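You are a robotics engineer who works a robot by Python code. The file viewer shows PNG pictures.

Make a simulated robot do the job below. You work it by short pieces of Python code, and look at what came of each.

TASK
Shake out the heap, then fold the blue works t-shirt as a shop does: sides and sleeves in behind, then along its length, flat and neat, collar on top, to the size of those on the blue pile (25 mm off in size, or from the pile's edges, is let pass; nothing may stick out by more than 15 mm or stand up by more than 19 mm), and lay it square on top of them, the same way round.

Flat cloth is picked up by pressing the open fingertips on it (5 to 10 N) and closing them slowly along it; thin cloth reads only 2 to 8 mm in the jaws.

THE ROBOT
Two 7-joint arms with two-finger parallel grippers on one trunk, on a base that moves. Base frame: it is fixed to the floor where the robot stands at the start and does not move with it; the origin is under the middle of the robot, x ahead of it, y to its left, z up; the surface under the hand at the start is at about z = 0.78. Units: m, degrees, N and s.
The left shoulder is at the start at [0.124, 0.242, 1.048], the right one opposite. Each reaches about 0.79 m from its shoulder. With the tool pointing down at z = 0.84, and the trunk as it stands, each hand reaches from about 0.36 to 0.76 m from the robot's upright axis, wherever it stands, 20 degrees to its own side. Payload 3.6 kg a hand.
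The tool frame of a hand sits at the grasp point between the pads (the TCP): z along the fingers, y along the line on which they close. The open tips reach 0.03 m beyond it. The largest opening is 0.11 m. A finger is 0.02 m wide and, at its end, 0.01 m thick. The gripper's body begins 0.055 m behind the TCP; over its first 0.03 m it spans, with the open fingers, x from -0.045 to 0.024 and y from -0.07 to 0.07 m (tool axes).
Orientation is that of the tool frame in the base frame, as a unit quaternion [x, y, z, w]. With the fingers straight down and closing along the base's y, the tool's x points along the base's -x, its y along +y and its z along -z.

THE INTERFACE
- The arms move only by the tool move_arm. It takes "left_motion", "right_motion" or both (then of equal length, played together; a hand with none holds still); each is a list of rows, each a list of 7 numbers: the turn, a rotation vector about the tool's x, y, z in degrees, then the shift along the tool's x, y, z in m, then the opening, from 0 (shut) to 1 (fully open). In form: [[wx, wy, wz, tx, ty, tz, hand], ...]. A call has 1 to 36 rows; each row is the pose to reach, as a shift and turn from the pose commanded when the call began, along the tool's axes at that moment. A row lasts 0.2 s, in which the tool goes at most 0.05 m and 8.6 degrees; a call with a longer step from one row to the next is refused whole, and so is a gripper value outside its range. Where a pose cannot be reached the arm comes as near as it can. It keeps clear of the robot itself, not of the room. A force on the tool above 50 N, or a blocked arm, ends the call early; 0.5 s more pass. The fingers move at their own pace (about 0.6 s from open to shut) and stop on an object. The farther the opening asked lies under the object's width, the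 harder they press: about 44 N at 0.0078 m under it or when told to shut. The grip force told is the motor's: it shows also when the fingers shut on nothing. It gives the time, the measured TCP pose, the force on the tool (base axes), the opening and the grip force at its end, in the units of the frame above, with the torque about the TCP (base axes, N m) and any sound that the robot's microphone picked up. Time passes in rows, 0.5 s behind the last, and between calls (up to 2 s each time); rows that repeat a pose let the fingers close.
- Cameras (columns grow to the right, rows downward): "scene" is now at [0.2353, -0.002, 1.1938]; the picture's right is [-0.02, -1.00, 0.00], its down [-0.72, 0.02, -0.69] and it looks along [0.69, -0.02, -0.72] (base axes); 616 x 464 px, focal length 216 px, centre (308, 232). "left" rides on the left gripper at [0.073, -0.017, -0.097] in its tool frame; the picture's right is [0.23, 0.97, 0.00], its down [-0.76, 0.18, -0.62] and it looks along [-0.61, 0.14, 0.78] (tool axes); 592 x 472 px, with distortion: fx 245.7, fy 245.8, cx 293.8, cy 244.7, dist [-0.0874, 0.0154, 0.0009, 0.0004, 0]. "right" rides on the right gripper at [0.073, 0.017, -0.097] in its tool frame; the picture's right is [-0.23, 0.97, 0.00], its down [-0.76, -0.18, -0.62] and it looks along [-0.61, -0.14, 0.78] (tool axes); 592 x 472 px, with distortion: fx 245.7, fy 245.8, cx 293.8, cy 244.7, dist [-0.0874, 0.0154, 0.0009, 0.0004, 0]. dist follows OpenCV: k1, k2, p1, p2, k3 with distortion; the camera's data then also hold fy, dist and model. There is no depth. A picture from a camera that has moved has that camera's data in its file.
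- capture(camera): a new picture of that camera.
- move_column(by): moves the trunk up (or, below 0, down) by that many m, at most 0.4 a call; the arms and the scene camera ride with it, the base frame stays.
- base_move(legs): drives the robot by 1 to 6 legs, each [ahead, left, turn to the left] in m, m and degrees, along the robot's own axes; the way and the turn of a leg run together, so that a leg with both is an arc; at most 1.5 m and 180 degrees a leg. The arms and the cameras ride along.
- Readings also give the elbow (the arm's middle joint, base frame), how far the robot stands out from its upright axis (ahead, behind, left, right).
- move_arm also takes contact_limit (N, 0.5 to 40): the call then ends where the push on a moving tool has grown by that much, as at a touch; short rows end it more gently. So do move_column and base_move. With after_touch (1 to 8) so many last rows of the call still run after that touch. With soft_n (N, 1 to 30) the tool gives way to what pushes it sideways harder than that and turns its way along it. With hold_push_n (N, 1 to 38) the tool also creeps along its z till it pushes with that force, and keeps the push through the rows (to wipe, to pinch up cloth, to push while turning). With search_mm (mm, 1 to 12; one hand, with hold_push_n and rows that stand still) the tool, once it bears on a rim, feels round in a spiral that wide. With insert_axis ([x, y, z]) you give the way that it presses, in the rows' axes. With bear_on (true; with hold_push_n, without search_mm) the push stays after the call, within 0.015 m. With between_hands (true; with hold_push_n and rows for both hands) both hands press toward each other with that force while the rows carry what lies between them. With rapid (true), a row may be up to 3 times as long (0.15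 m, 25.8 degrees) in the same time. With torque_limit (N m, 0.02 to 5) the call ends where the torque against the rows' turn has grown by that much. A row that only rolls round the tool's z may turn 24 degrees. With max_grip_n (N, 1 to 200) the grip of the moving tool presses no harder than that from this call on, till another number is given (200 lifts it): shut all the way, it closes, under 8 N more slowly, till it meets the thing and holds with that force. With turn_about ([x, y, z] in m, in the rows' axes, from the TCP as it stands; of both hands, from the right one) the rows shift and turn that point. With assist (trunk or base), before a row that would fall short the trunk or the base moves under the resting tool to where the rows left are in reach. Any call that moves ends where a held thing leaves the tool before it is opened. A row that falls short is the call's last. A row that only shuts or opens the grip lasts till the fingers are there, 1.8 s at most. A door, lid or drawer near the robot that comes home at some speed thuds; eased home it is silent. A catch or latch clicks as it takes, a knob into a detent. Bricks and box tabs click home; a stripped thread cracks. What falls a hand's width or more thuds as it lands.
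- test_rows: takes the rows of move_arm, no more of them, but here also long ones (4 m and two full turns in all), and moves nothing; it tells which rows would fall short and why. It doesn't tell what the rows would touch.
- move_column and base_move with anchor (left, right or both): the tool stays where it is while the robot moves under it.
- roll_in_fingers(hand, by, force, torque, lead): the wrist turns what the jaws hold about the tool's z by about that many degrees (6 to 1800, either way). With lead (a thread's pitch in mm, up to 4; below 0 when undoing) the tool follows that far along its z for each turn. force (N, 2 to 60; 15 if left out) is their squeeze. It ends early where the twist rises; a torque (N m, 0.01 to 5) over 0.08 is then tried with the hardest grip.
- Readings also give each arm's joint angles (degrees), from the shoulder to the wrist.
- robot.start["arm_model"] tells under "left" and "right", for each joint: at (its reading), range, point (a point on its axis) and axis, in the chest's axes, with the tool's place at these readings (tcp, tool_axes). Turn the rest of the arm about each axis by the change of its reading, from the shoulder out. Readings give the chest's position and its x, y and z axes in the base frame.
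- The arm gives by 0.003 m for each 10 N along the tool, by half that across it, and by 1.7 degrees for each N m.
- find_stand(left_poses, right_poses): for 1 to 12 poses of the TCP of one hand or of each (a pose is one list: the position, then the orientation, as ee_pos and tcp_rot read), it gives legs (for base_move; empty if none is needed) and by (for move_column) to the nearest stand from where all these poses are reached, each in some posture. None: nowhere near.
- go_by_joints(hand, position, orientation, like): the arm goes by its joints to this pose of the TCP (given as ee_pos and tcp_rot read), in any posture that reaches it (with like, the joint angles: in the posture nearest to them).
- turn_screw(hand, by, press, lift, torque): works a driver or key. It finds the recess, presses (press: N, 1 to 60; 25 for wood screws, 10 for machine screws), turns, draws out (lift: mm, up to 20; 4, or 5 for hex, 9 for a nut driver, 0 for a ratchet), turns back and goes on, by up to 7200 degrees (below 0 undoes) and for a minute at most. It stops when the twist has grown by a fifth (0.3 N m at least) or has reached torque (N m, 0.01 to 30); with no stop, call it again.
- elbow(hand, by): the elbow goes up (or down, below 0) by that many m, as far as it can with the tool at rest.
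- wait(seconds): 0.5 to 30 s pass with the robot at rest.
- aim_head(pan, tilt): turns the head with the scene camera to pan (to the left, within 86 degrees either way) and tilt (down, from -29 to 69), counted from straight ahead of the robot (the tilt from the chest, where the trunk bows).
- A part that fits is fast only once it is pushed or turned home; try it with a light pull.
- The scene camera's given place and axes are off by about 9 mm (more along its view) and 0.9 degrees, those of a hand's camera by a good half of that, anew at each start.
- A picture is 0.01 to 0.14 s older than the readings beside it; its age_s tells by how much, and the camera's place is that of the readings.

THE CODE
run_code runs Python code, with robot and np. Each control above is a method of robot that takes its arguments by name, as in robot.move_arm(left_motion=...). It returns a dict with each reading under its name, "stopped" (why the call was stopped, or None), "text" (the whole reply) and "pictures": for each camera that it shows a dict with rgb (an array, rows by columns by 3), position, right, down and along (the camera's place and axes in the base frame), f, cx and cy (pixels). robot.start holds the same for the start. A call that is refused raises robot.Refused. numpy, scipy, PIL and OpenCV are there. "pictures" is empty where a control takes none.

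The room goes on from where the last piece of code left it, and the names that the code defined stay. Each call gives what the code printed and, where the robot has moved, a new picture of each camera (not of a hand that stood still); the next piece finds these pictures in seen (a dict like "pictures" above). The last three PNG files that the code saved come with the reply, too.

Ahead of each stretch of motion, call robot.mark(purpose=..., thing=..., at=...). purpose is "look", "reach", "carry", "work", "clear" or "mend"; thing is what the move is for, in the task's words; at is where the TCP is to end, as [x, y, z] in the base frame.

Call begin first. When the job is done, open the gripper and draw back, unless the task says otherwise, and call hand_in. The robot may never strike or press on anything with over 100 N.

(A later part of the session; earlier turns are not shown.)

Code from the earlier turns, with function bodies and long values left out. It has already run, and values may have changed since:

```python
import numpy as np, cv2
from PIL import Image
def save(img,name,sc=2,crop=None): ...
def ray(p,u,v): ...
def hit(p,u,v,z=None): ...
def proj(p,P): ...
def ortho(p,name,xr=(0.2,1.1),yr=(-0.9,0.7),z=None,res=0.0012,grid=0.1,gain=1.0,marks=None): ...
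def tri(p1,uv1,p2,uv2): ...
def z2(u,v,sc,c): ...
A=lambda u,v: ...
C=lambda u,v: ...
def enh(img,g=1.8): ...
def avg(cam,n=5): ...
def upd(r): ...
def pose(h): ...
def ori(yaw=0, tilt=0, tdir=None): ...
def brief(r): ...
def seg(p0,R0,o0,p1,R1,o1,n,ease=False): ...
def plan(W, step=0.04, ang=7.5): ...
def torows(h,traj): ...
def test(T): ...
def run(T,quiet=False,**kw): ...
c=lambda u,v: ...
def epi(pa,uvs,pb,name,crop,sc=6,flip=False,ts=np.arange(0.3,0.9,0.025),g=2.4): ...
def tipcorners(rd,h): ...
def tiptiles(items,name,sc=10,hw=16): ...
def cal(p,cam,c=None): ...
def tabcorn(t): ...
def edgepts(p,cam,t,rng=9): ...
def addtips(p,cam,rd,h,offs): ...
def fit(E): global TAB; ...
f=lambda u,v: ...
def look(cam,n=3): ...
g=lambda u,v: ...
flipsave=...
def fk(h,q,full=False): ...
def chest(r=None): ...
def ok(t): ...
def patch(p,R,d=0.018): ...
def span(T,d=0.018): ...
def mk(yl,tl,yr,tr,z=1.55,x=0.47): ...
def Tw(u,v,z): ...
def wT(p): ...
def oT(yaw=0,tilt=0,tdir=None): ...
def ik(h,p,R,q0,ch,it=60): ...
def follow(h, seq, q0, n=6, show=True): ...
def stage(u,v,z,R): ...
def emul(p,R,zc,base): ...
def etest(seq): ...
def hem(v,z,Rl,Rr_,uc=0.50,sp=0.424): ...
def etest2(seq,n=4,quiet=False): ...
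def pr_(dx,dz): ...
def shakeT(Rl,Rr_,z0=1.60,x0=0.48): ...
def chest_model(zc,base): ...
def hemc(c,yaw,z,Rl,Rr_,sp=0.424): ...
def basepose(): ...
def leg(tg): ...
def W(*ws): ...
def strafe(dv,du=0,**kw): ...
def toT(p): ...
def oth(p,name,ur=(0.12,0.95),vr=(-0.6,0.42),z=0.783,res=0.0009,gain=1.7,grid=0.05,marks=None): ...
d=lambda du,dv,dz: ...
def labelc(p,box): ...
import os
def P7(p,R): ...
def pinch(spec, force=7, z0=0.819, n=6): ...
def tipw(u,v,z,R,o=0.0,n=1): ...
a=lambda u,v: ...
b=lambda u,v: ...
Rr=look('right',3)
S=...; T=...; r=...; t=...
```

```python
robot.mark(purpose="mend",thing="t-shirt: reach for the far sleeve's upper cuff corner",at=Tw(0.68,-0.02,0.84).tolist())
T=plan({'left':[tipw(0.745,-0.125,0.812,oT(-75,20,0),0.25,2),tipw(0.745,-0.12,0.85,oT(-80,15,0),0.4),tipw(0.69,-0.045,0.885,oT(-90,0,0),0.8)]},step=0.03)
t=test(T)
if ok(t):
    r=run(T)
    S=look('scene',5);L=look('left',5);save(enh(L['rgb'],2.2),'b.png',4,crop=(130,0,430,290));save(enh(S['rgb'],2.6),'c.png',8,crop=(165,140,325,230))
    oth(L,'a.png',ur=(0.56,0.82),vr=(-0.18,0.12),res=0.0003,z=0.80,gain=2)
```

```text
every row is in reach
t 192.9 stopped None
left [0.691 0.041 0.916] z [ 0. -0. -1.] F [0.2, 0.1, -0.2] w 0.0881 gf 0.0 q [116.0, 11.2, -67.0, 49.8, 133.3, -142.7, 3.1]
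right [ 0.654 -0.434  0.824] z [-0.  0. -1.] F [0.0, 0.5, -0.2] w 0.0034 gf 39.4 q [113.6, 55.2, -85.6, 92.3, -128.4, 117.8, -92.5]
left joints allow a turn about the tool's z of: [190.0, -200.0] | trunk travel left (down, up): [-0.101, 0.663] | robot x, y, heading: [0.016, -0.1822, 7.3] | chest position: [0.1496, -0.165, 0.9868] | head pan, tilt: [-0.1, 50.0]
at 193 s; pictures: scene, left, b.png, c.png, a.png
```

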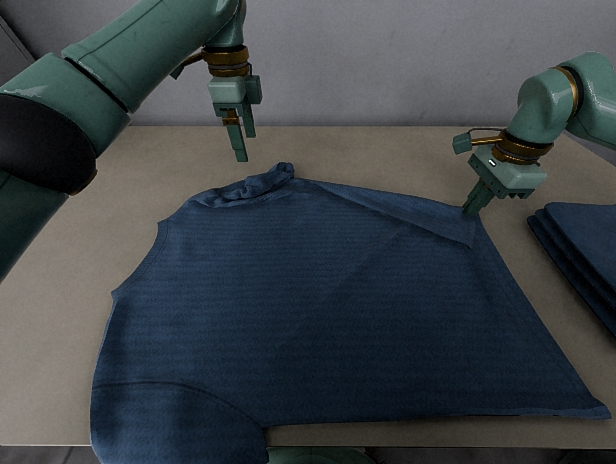

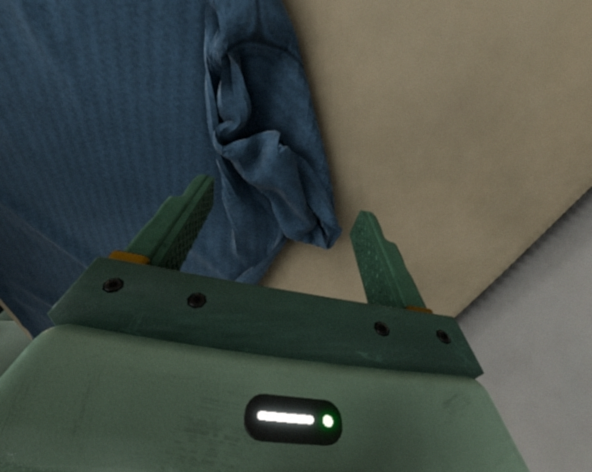

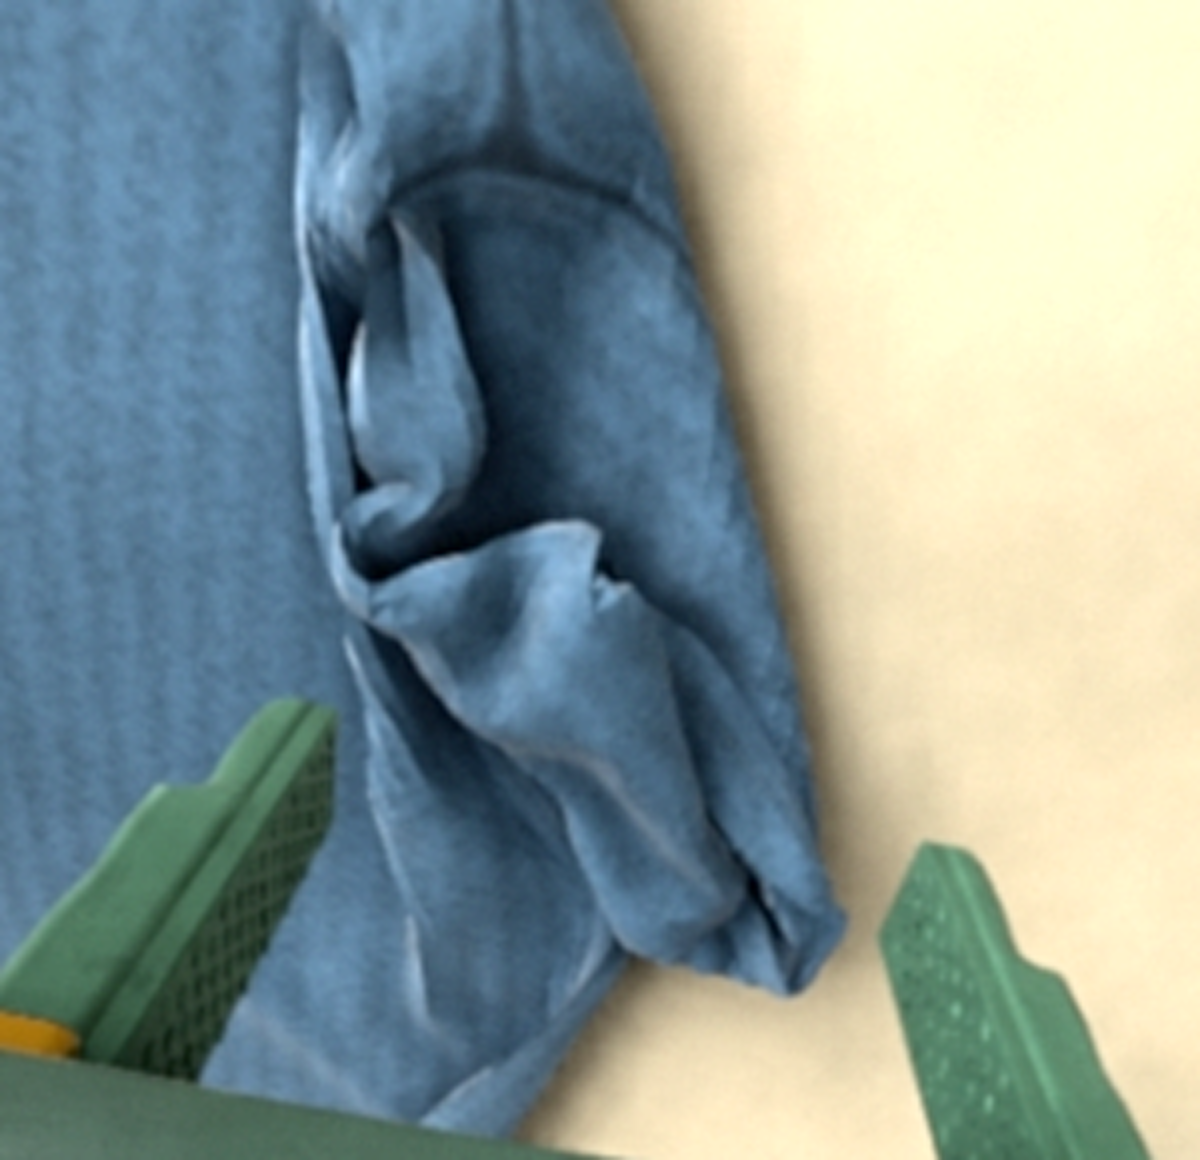

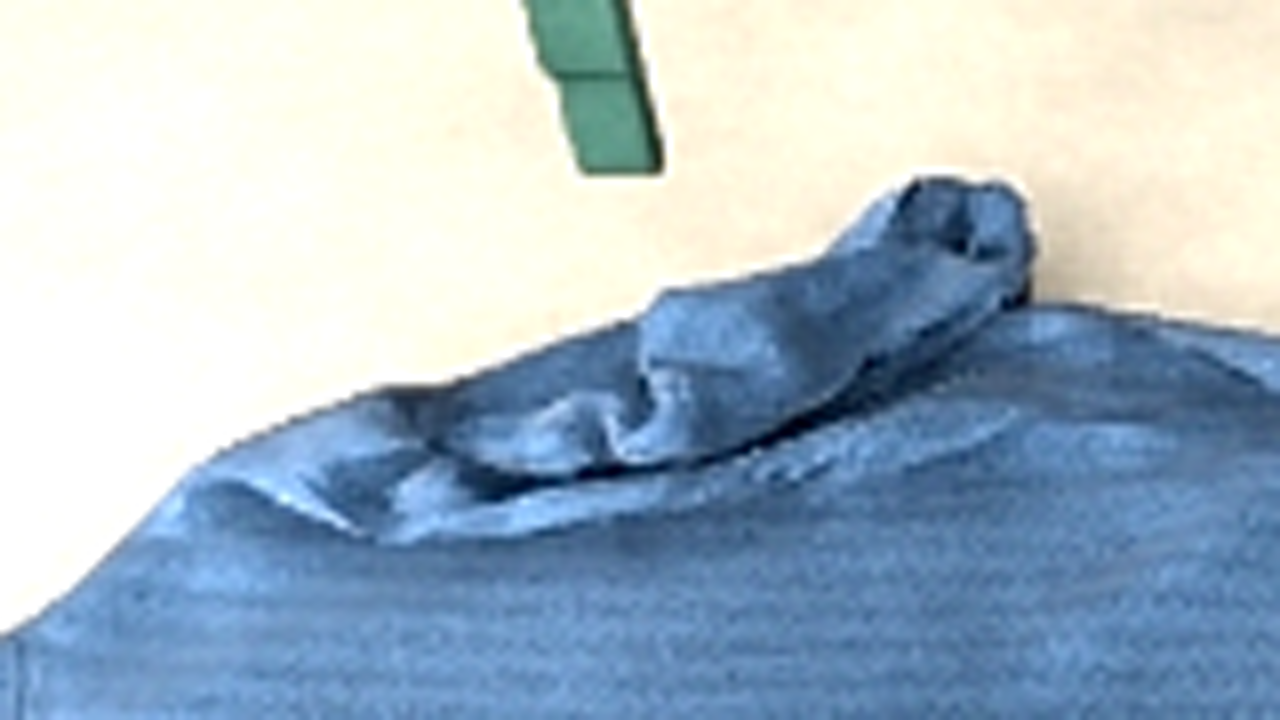

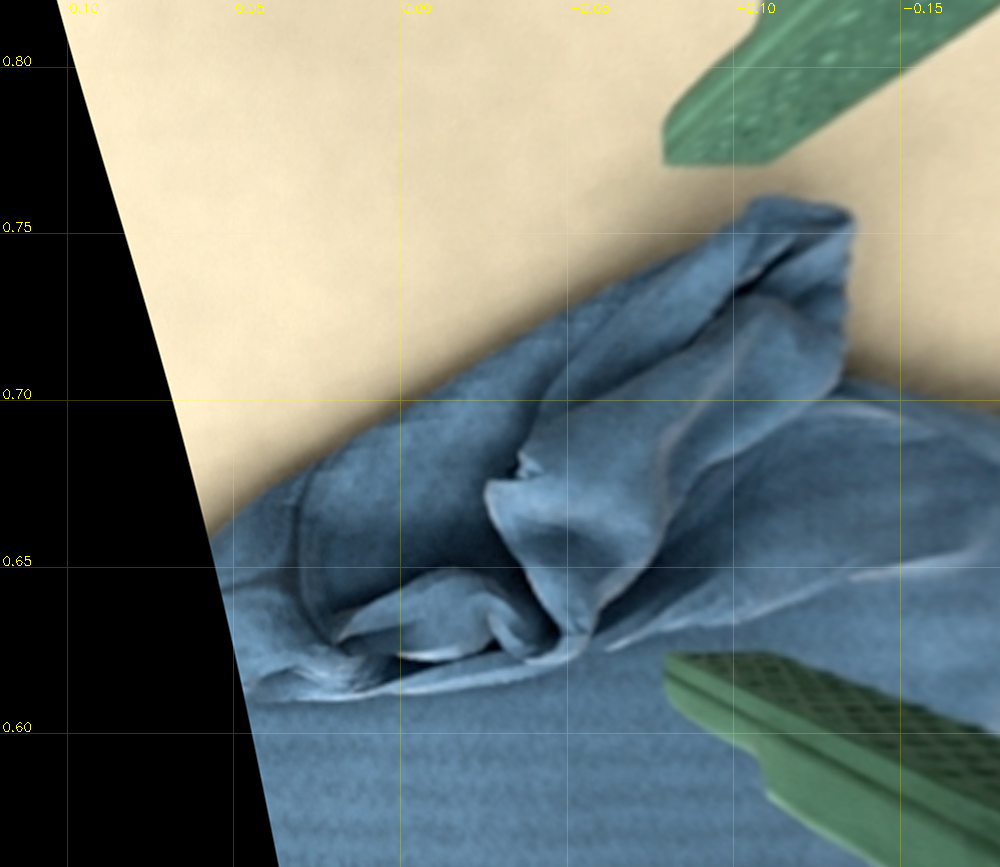

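```python
a=lambda u,v:z2(u,v,8,(165,140));b=lambda u,v:z2(u,v,4,(130,0))
for nm,sa,lb in[('peak',(665,293),(590,525)),('peak alt',(640,320),(570,522)),('inner',(640,462),(370,610)),('mid',(775,350),(580,760)),('low corner',(1005,185),(795,992)),('low2',(930,178),(845,915)),('roll',(600,395),(440,490)),('T',(400,400),(520,170))]:
    P,e=tri(S,a(*sa),L,b(*lb));print(nm,wT(P).round(3),round(e,4))
```

```text
peak [ 0.677 -0.028  0.82 ] 0.0148
peak alt [ 0.671 -0.025  0.817] 0.0063
inner [ 0.628 -0.042  0.809] 0.0184
mid [ 0.679 -0.069  0.808] 0.0133
low corner [ 0.752 -0.127  0.811] 0.0007
low2 [ 0.757 -0.101  0.809] 0.0027
roll [ 0.644 -0.022  0.814] 0.0015
T [0.648 0.034 0.809] 0.0063
at 193 s; pictures: none, as the robot has not moved
```

```python
Rg=oT(-55)
T=plan({'left':[tipw(0.674,-0.038,0.845,Rg,0.42),tipw(0.674,-0.038,0.803,Rg,0.42,3),tipw(0.672,-0.04,0.803,Rg,0.0,5),tipw(0.672,-0.04,0.803,Rg,0.0,1)]},step=0.03)
t=test(T)
if ok(t):
    r=run(T)
    if r['left_width']>0.0012:
        T=plan({'left':[tipw(0.69,-0.035,0.84,oT(-58,6,0)),tipw(0.735,-0.03,0.845,oT(-62,14,0)),tipw(0.762,-0.03,0.82,oT(-65,20,0))]},step=0.018)
        t=test(T)
        if ok(t): r=run(T)
    S=look('scene',4);L=look('left',3);save(enh(L['rgb'],2.0),'b.png',3,crop=(80,0,480,320));save(enh(S['rgb'],2.6),'c.png',8,crop=(165,130,325,230))
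```

```text
every row is in reach
t 197.3 stopped None
left [0.671 0.044 0.833] z [ 0.  0. -1.] F [0.3, 0.4, -0.3] w 0.0029 gf 38.0 q [109.4, 19.4, -75.6, 65.4, 126.2, -126.1, 34.2]
right [ 0.654 -0.433  0.825] z [-0.  0. -1.] F [0.1, 0.9, -0.2] w 0.0034 gf 39.2 q [113.7, 55.2, -85.6, 92.3, -128.4, 117.8, -92.5]
left joints allow a turn about the tool's z of: [220.0, -170.0] | trunk travel left (down, up): [-0.101, 0.663] | robot x, y, heading: [0.016, -0.1822, 7.3] | chest position: [0.1496, -0.1647, 0.9868] | head pan, tilt: [-0.1, 50.0]
every row is in reach
t 199.4 stopped None
left [0.749 0.064 0.848] z [ 0.33  0.04 -0.94] F [0.0, -0.1, 0.0] w 0.0028 gf 37.6 q [107.0, 16.5, -68.1, 58.5, 97.1, -108.1, 7.1]
right [ 0.654 -0.433  0.825] z [-0.  0. -1.] F [-0.3, 0.7, 0.0] w 0.0034 gf 39.3 q [113.7, 55.2, -85.6, 92.3, -128.3, 117.8, -92.5]
left joints allow a turn about the tool's z of: [180.0, -160.0] | trunk travel left (down, up): [-0.101, 0.663] | robot x, y, heading: [0.016, -0.1822, 7.3] | chest position: [0.1494, -0.1647, 0.9869] | head pan, tilt: [-0.1, 50.0]
at 199 s; pictures: scene, left, b.png, c.png
```

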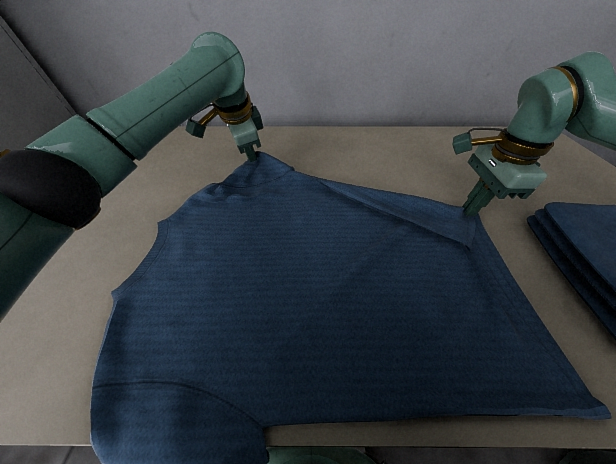

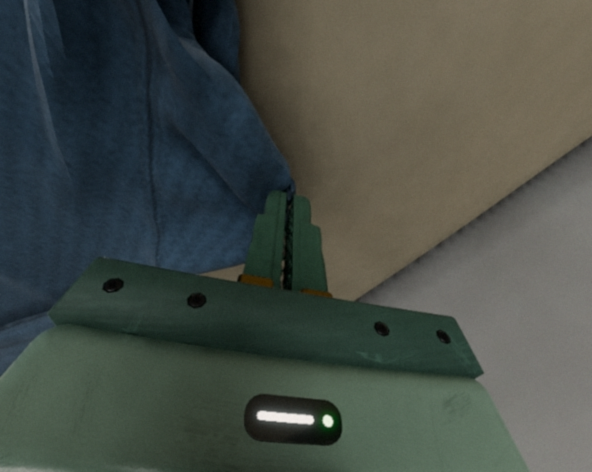

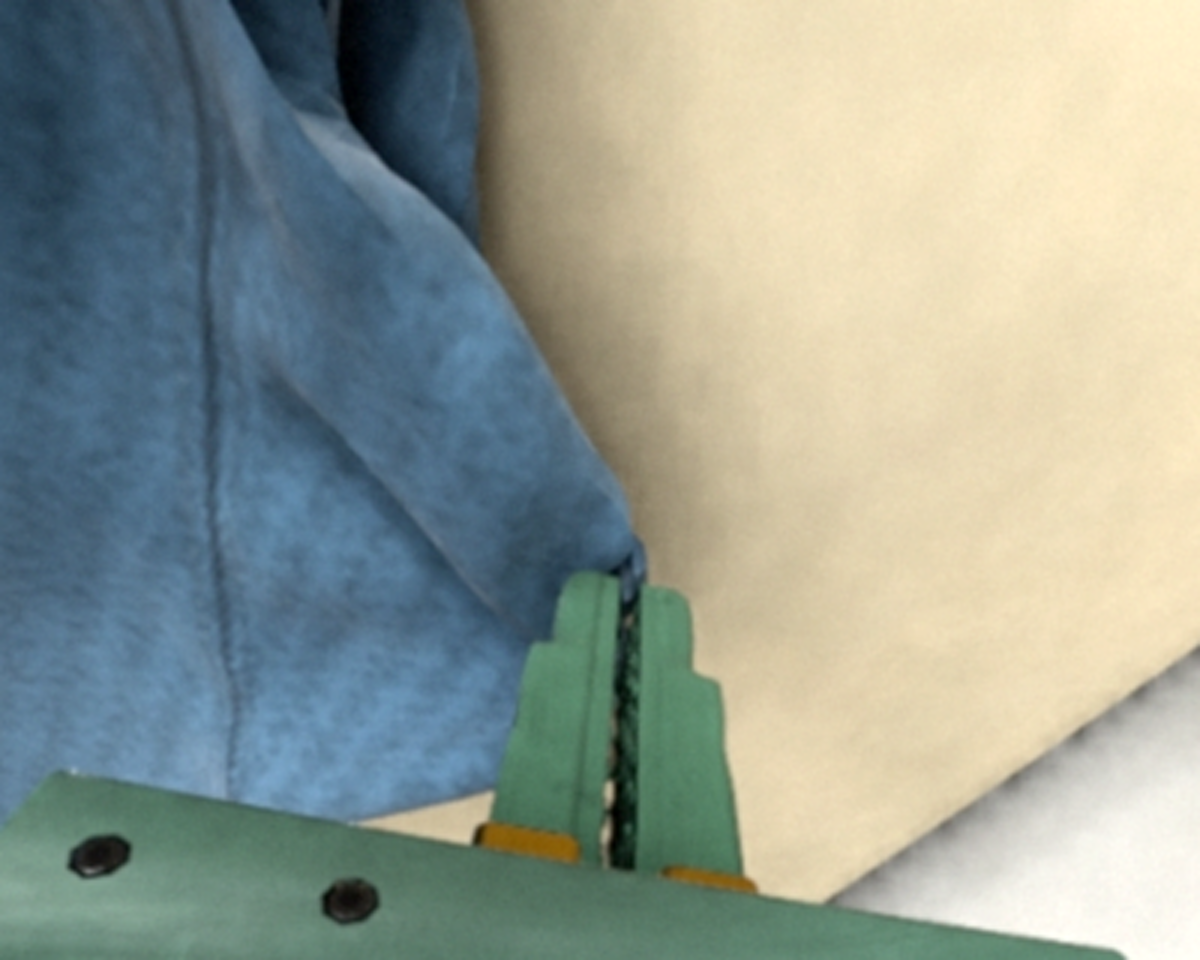

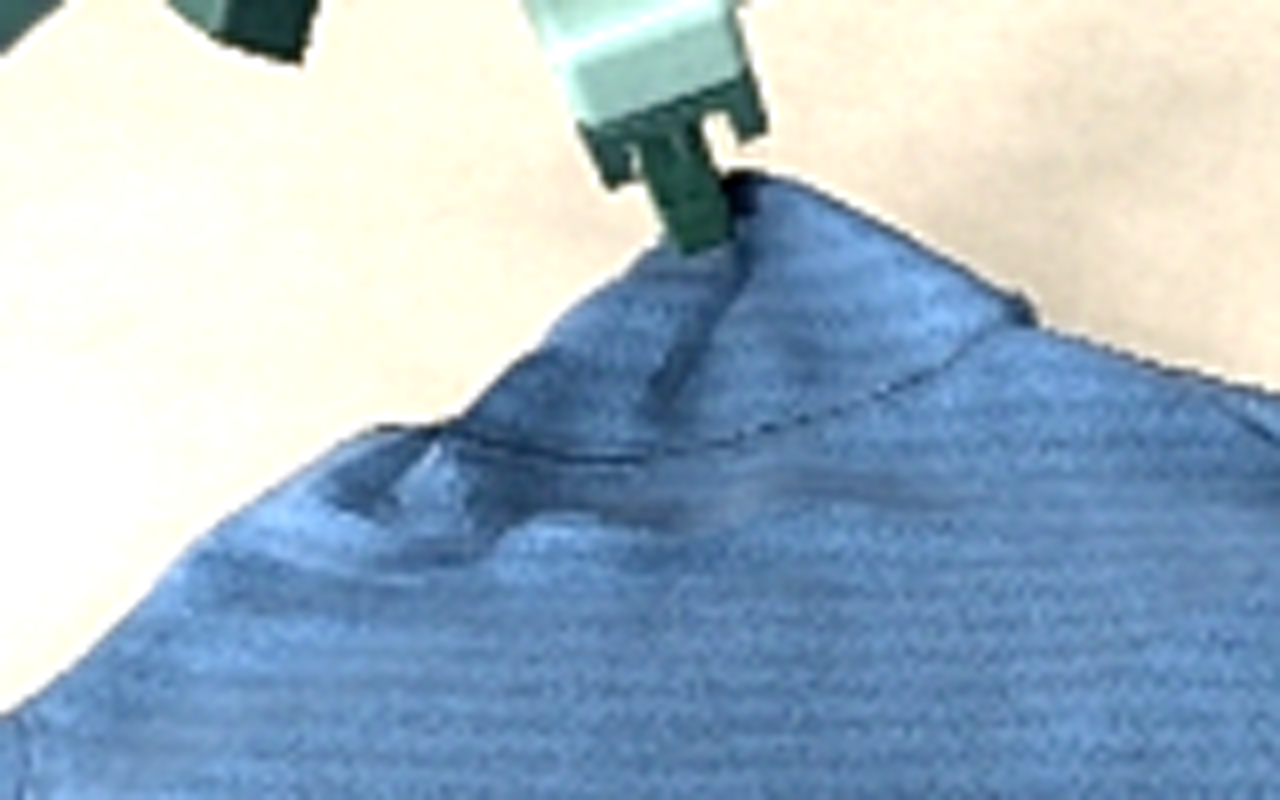

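```python
robot.mark(purpose="look",thing="underside of the t-shirt's far sleeve",at=Tw(0.72,-0.24,0.87).tolist())
Rl=pose('left')[1]
T=plan({'right':[tipw(0.597,-0.511,0.803,oT(-90),0.25,2),tipw(0.605,-0.505,0.85,oT(-100),0.4),tipw(0.64,-0.42,0.88,oT(-180,5,0),0.6),tipw(0.72,-0.25,0.845,oT(-255,20,50),0.8)],
        'left':[(None,None,0.0),(None,None,0.0),tipw(0.75,-0.03,0.84,Rl),tipw(0.735,-0.03,0.862,Rl)]},ang=8.4)
t=test(T)
if ok(t):
    r=run(T);Rr=look('right',4);save(enh(np.ascontiguousarray(Rr['rgb'][::-1,::-1]),2.2),'a.png',2)
```

```text
every row is in reach
t 204.7 stopped None
left [0.723 0.061 0.89 ] z [ 0.34  0.04 -0.94] F [0.6, 0.4, -0.5] w 0.0028 gf 37.7 q [110.4, 20.4, -68.3, 67.9, 104.6, -115.7, 16.1]
right [ 0.741 -0.167  0.872] z [ 0.18  0.28 -0.94] F [0.3, 0.1, -0.3] w 0.0883 gf 0.1 q [106.3, 14.6, -62.5, 62.7, -141.7, 110.2, 83.7]
left joints allow a turn about the tool's z of: [190.0, -160.0] | right joints allow a turn about the tool's z of: [100.0, -260.0] | trunk travel left (down, up): [-0.101, 0.663] | robot x, y, heading: [0.016, -0.1822, 7.3] | chest position: [0.1497, -0.1647, 0.9871] | head pan, tilt: [-0.1, 50.0]
at 205 s; pictures: scene, right, left, a.png
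```

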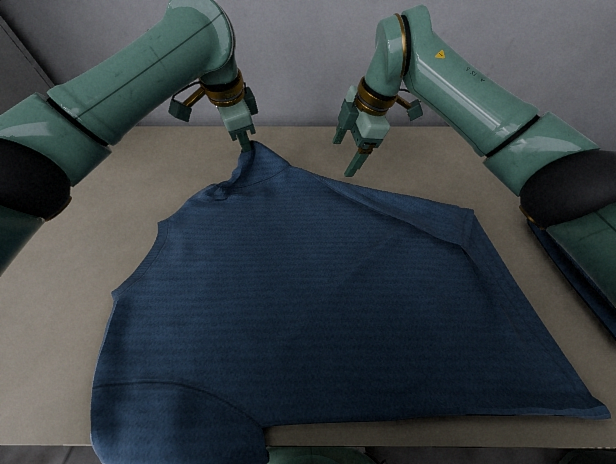

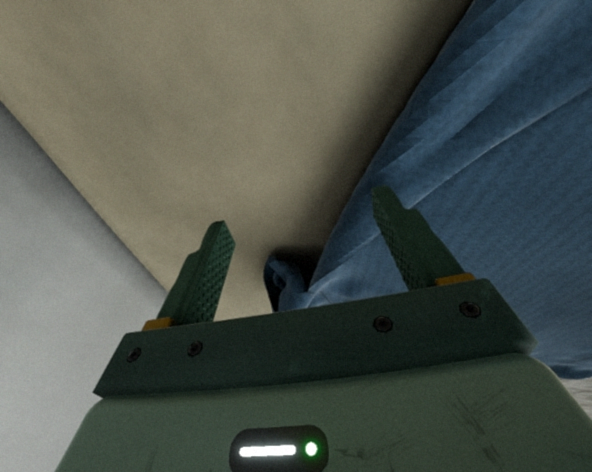

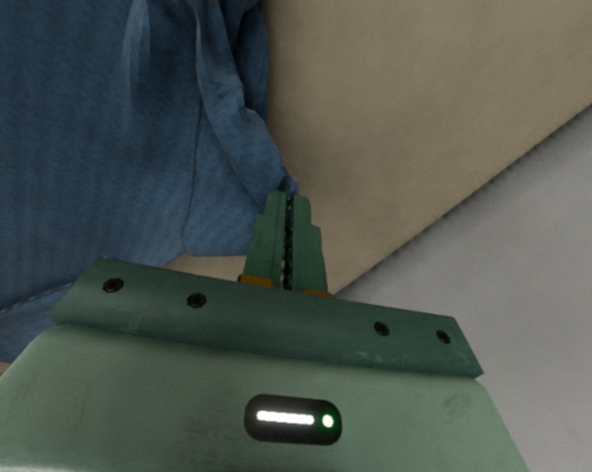

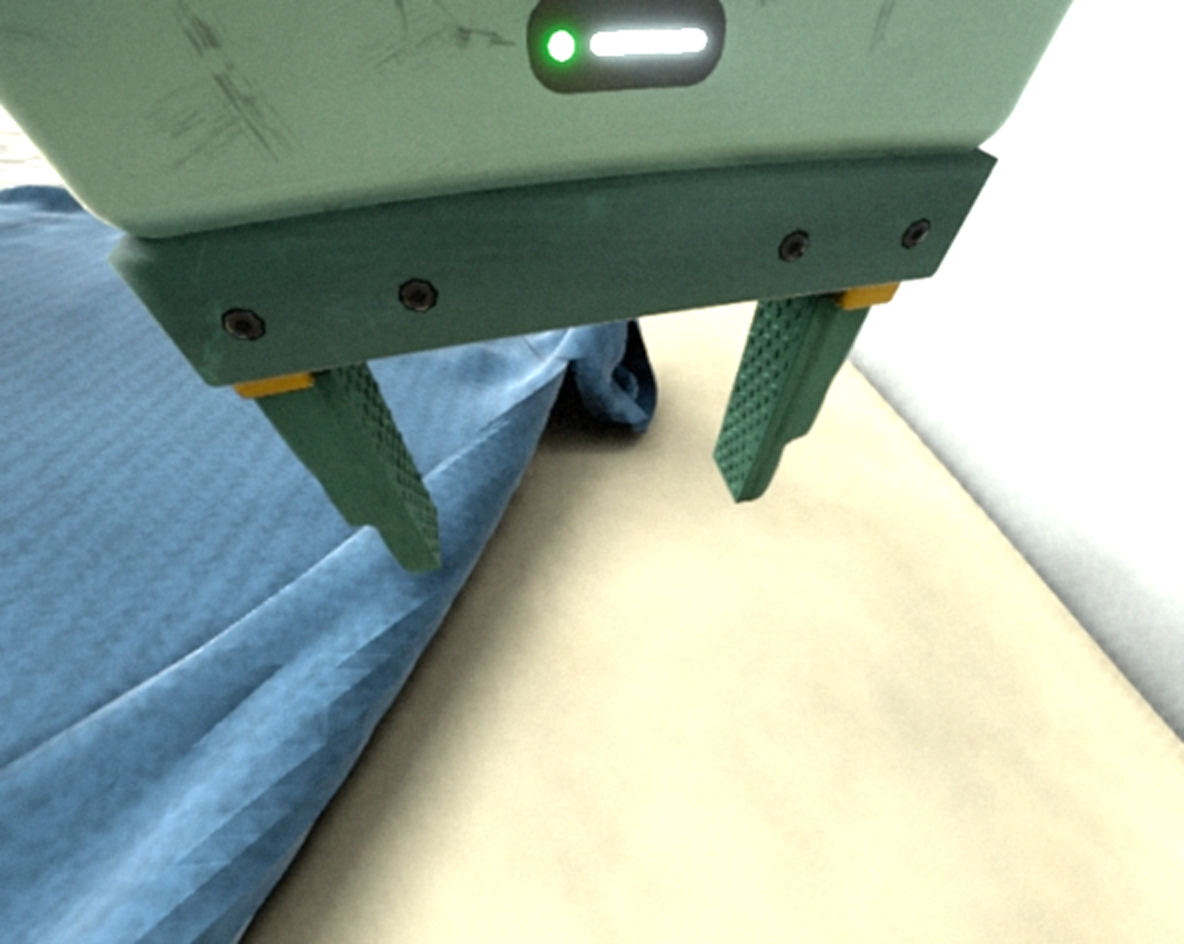

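```python
T=plan({'right':[tipw(0.745,-0.19,0.845,oT(-250,52,100),1.0)]},ang=8.4)
t=test(T)
if ok(t):
    r=run(T);Rr=look('right',6);flipsave(Rr,'a.png',g=2.8,sc=5,crop=(170,100,410,320))
```

```text
right hand would fall short: row 4, 5 (row 4: the arm is stretched; short by 0.005 m and 3.0 degrees; the last pose is in reach with the trunk moved by -0.1 m; with assist the robot looks for a place from which the rows are in reach)
at 205 s; pictures: scene
```

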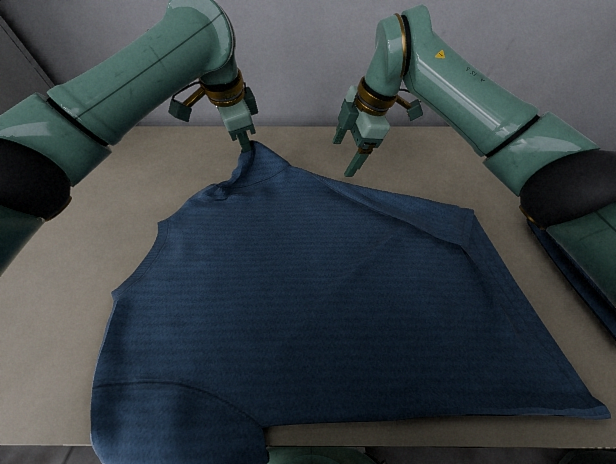

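```python
T=plan({'right':[tipw(0.735,-0.19,0.85,oT(-258,50,92),1.0)]},ang=8.4)
t=test(T)
if ok(t):
    r=run(T);Rr=look('right',6);flipsave(Rr,'a.png',g=2.8,sc=5,crop=(170,100,410,320))
```

```text
every row is in reach
t 206.3 stopped None
left [0.724 0.061 0.89 ] z [ 0.34  0.04 -0.94] F [0.4, 0.1, -0.3] w 0.0028 gf 37.4 q [110.4, 20.4, -68.3, 67.8, 104.5, -115.7, 16.0]
right [ 0.757 -0.119  0.87 ] z [-0.12  0.76 -0.64] F [-0.1, 0.1, -0.3] w 0.11 gf 0.0 q [104.2, 2.9, -44.3, 26.6, -119.5, 104.7, 64.2]
right joints allow a turn about the tool's z of: [110.0, -240.0] | trunk travel left (down, up): [-0.101, 0.663] | robot x, y, heading: [0.016, -0.1822, 7.3] | chest position: [0.1495, -0.1647, 0.9872] | head pan, tilt: [-0.1, 50.0]
at 206 s; pictures: scene, right, a.png
```

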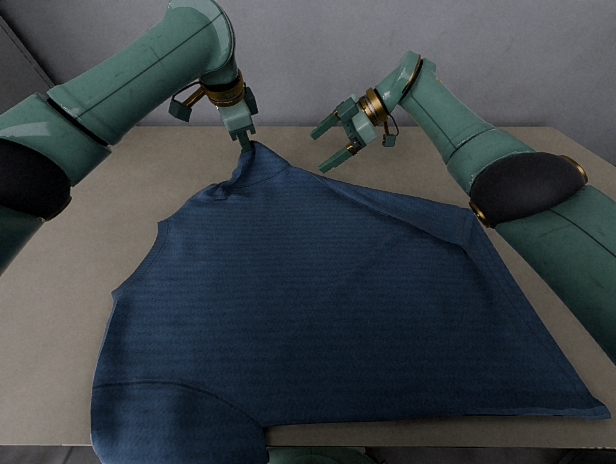

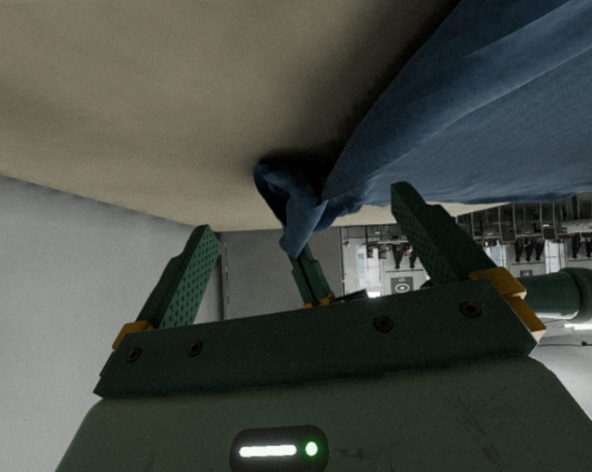

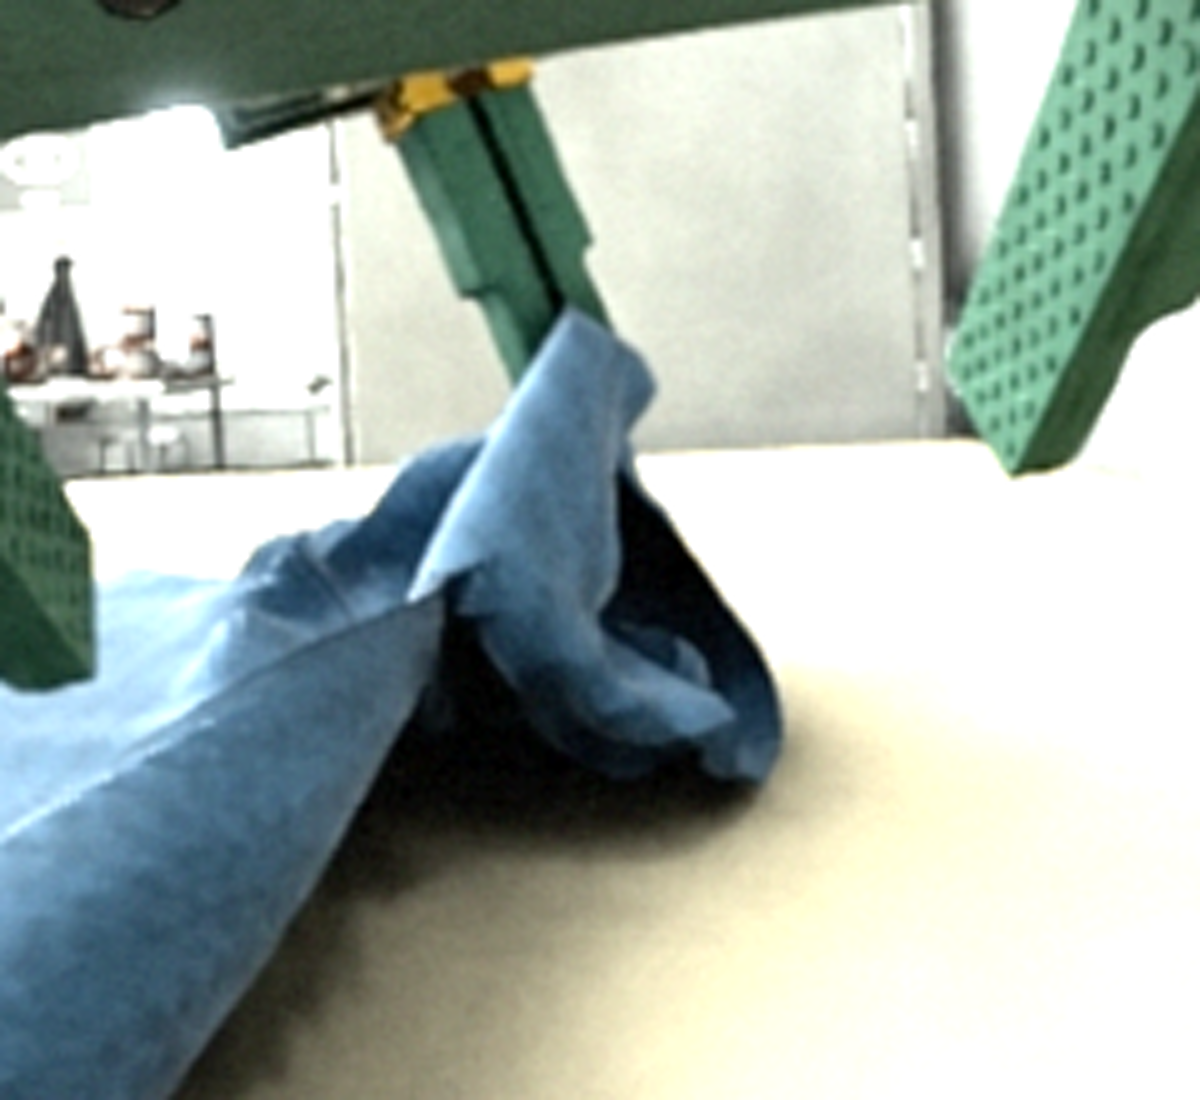

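```python
robot.mark(purpose="mend",thing="t-shirt: lay the far sleeve out, take its upper corner and the hem corner",at=Tw(0.74,0.03,0.82).tolist())
Rl=pose('left')[1]
T=plan({'left':[tipw(0.755,-0.025,0.83,Rl),tipw(0.768,-0.022,0.803,Rl),tipw(0.768,-0.022,0.808,Rl,0.25,2),tipw(0.765,-0.02,0.85,oT(-75,14,0),0.4),tipw(0.715,0.0,0.885,oT(-90,4,0),0.8)],
        'right':[tipw(0.71,-0.24,0.87,oT(-260,35,90),0.9),tipw(0.67,-0.31,0.88,oT(-264,20,90),0.7),tipw(0.63,-0.37,0.885,oT(-267,10,90),0.6),tipw(0.57,-0.43,0.88,oT(-270,3,90),0.5),tipw(0.52,-0.47,0.865,oT(-270),0.6)]},step=0.04,ang=8.4)
t=test(T)
if ok(t):
    r=run(T)
    S=look('scene',5);L=look('left',5);Rr=look('right',4);save(enh(L['rgb'],2.2),'b.png',4,crop=(130,0,430,290));save(enh(S['rgb'],2.6),'c.png',8,crop=(165,140,325,230))
    oth(L,'t1.png',ur=(0.56,0.82),vr=(-0.16,0.14),res=0.0004,z=0.795,gain=2);oth(Rr,'t2.png',ur=(0.42,0.68),vr=(-0.58,-0.32),res=0.0004,z=0.79,gain=2)
    Image.fromarray(np.hstack([np.array(Image.open('t1.png')),np.array(Image.open('t2.png'))])).save('a.png');os.remove('t1.png');os.remove('t2.png')
```

```text
every row is in reach
t 209.3 stopped None
left [0.708 0.09  0.915] z [ 0.07  0.01 -1.  ] F [0.3, 0.4, 0.0] w 0.0879 gf 0.0 q [115.2, 14.7, -64.4, 48.1, 124.3, -138.1, -7.8]
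right [ 0.574 -0.4    0.895] z [-0. -0. -1.] F [0.0, 0.4, -0.3] w 0.0659 gf 0.0 q [113.9, 58.2, -72.0, 110.8, -134.5, 138.0, 92.0]
left joints allow a turn about the tool's z of: [180.0, -200.0] | right joints allow a turn about the tool's z of: [100.0, -270.0] | trunk travel left (down, up): [-0.101, 0.663] | robot x, y, heading: [0.016, -0.1822, 7.3] | chest position: [0.1499, -0.1645, 0.9864] | head pan, tilt: [-0.1, 50.0]
Traceback (most recent call last):
  File "code76", line 11, in <module>
    Image.fromarray(np.hstack([np.array(Image.open('t1.png')),np.array(Image.open('t2.png'))])).save('a.png');os.remove('t1.png');os.remove('t2.png')
                    ~~~~~~~~~^^^^^^^^^^^^^^^^^^^^^^^^^^^^^^^^^^^^^^^^^^^^^^^^^^^^^^^^^^^^^^^^^
ValueError: all the input array dimensions except for the concatenation axis must match exactly, but along dimension 0, the array at index 0 has size 650 and the array at index 1 has size 651
at 209 s; pictures: scene, right, left, c.png, t1.png, t2.png
```

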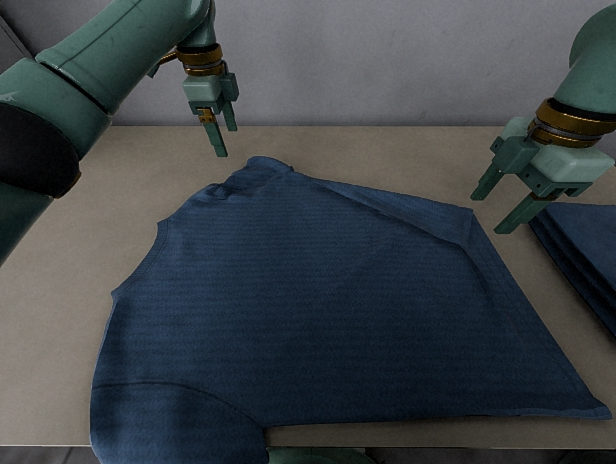

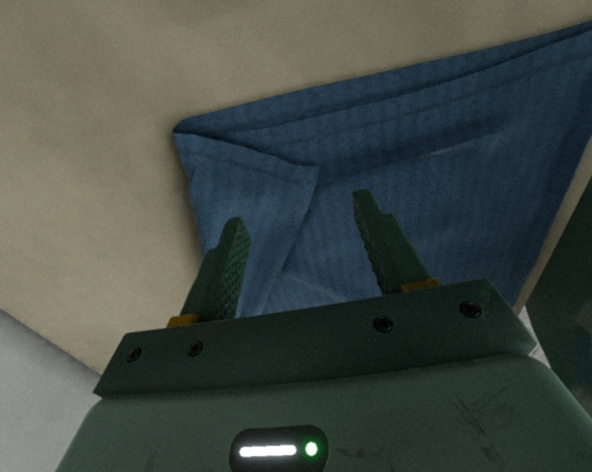

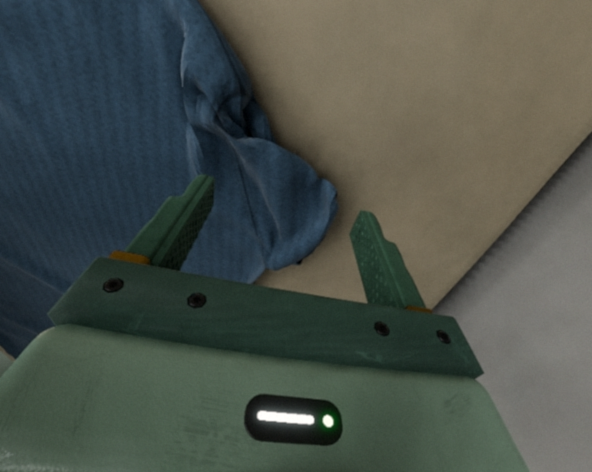

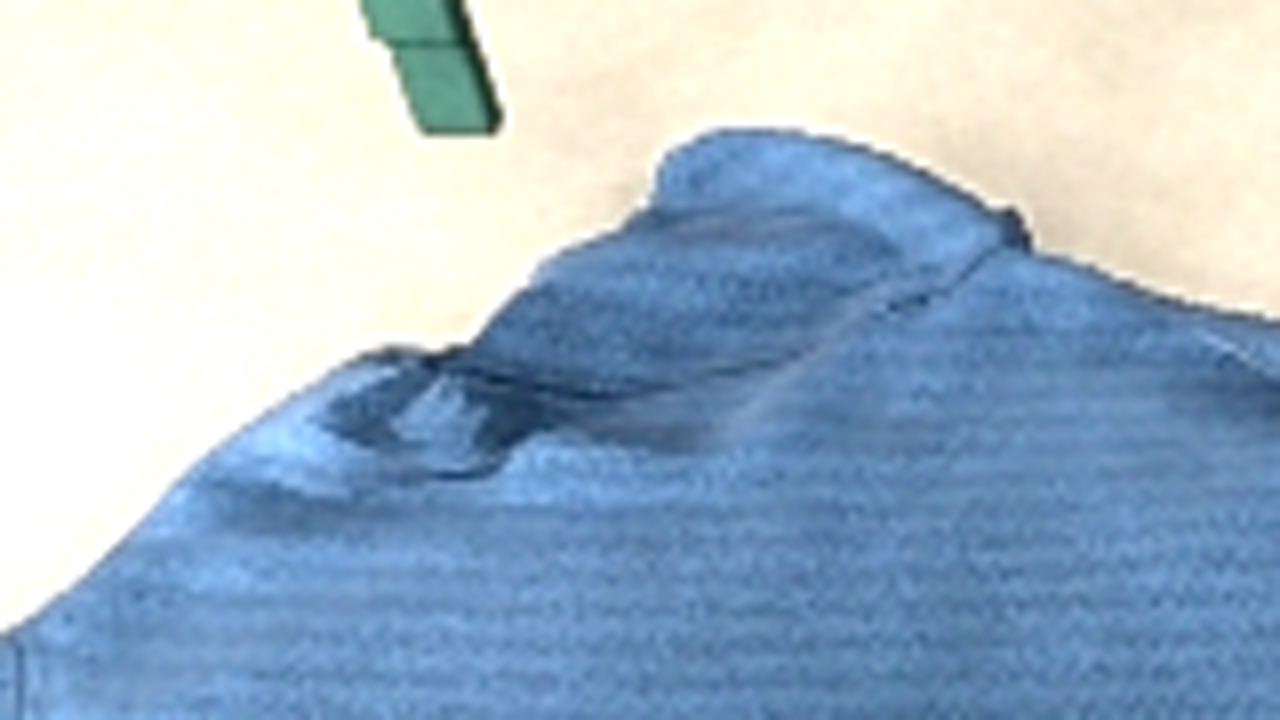

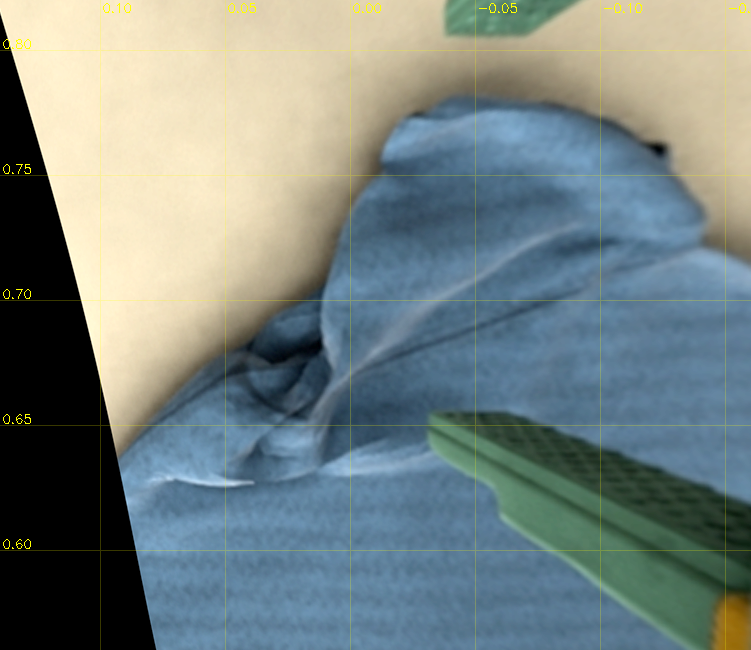

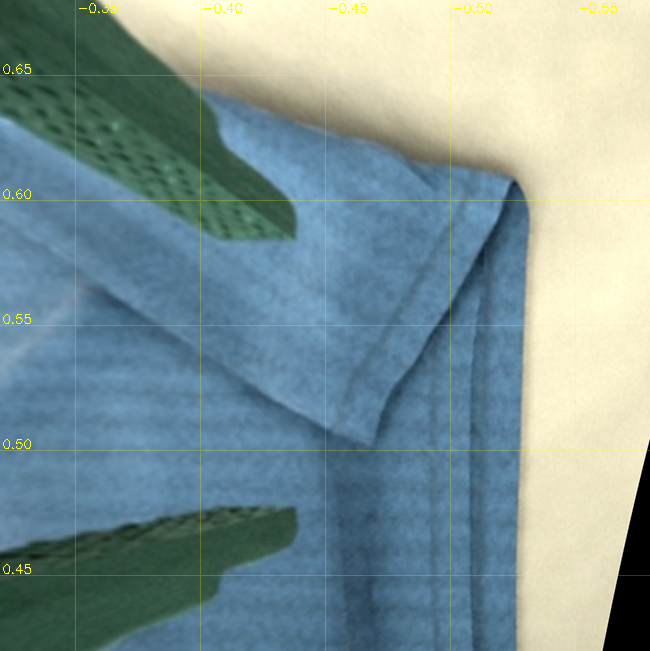

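```python
robot.mark(purpose="mend",thing="t-shirt: take the far shoulder and hem corner again",at=Tw(0.518,-0.462,0.82).tolist())
Rq=oT(-299);Rg=oT(-55)
T=plan({'right':[tipw(0.518,-0.462,0.82,Rq,0.35),tipw(0.518,-0.462,0.7895,Rq,0.35,3)],'left':[tipw(0.669,0.040,0.84,Rg,0.38),tipw(0.669,0.040,0.795,Rg,0.38,3)]},step=0.03)
t=test(T)
if ok(t):
    r=run(T)
    T=plan({'right':[tipw(0.530,-0.469,0.7895,Rq,0.0,6),tipw(0.530,-0.469,0.7895,Rq,0.0,1)]});r=run(T)
    p,_=pose('left');dd=Tw(-0.012,-0.008,0)
    T={'left':[(p,Rg,0.38)]*5+[(p+dd*i/6,Rg,0.38*(1-i/6)) for i in range(1,7)]+[(p+dd,Rg,0.0)]*2};r=run(T,hold_push_n=6)
    L=look('left',2);Rr=look('right',2);save(enh(L['rgb'],1.8),'a.png',3,crop=(130,40,450,310));save(enh(Rr['rgb'],1.8),'b.png',3,crop=(130,60,450,310))
```

```text
every row is in reach
t 211.4 stopped None
left [0.658 0.122 0.826] z [-0.  0. -1.] F [0.5, 0.3, 0.0] w 0.0419 gf 0.1 q [107.6, 30.0, -74.1, 70.2, 126.3, -126.7, 28.5]
right [ 0.572 -0.394  0.82 ] z [-0.  0. -1.] F [-0.1, 0.8, 0.4] w 0.0379 gf 0.0 q [96.7, 58.2, -64.9, 114.5, -140.2, 131.1, 125.4]
left joints allow a turn about the tool's z of: [220.0, -180.0] | right joints allow a turn about the tool's z of: [60.0, -310.0] | trunk travel left (down, up): [-0.101, 0.663] | robot x, y, heading: [0.016, -0.1822, 7.3] | chest position: [0.1495, -0.1646, 0.9866] | head pan, tilt: [-0.1, 50.0]
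t 213.1 stopped None
left [0.658 0.122 0.826] z [-0.  0. -1.] F [0.4, 0.2, 0.0] w 0.0419 gf 0.0 q [107.6, 30.0, -74.1, 70.2, 126.4, -126.7, 28.5]
right [ 0.585 -0.399  0.82 ] z [ 0.  0. -1.] F [-0.2, 0.5, 0.1] w 0.0034 gf 43.9 q [97.3, 57.7, -65.3, 111.5, -140.5, 130.6, 123.7]
right joints allow a turn about the tool's z of: [60.0, -310.0] | trunk travel left (down, up): [-0.101, 0.663] | robot x, y, heading: [0.016, -0.1822, 7.3] | chest position: [0.1497, -0.1647, 0.9865] | head pan, tilt: [-0.1, 50.0]
t 215.8 stopped None
left [0.647 0.113 0.815] z [-0. -0. -1.] F [1.2, 1.6, 6.5] w 0.0034 gf 43.4 q [106.2, 31.3, -74.5, 74.6, 125.6, -125.0, 30.6]
right [ 0.584 -0.399  0.82 ] z [ 0.  0. -1.] F [-0.3, 0.4, 0.2] w 0.0034 gf 44.1 q [97.2, 57.7, -65.3, 111.5, -140.5, 130.6, 123.7]
left joints allow a turn about the tool's z of: [220.0, -170.0] | trunk travel left (down, up): [-0.101, 0.663] | robot x, y, heading: [0.016, -0.1822, 7.3] | chest position: [0.1493, -0.1648, 0.9866] | head pan, tilt: [-0.1, 50.0]
at 216 s; pictures: scene, right, left, a.png, b.png
```

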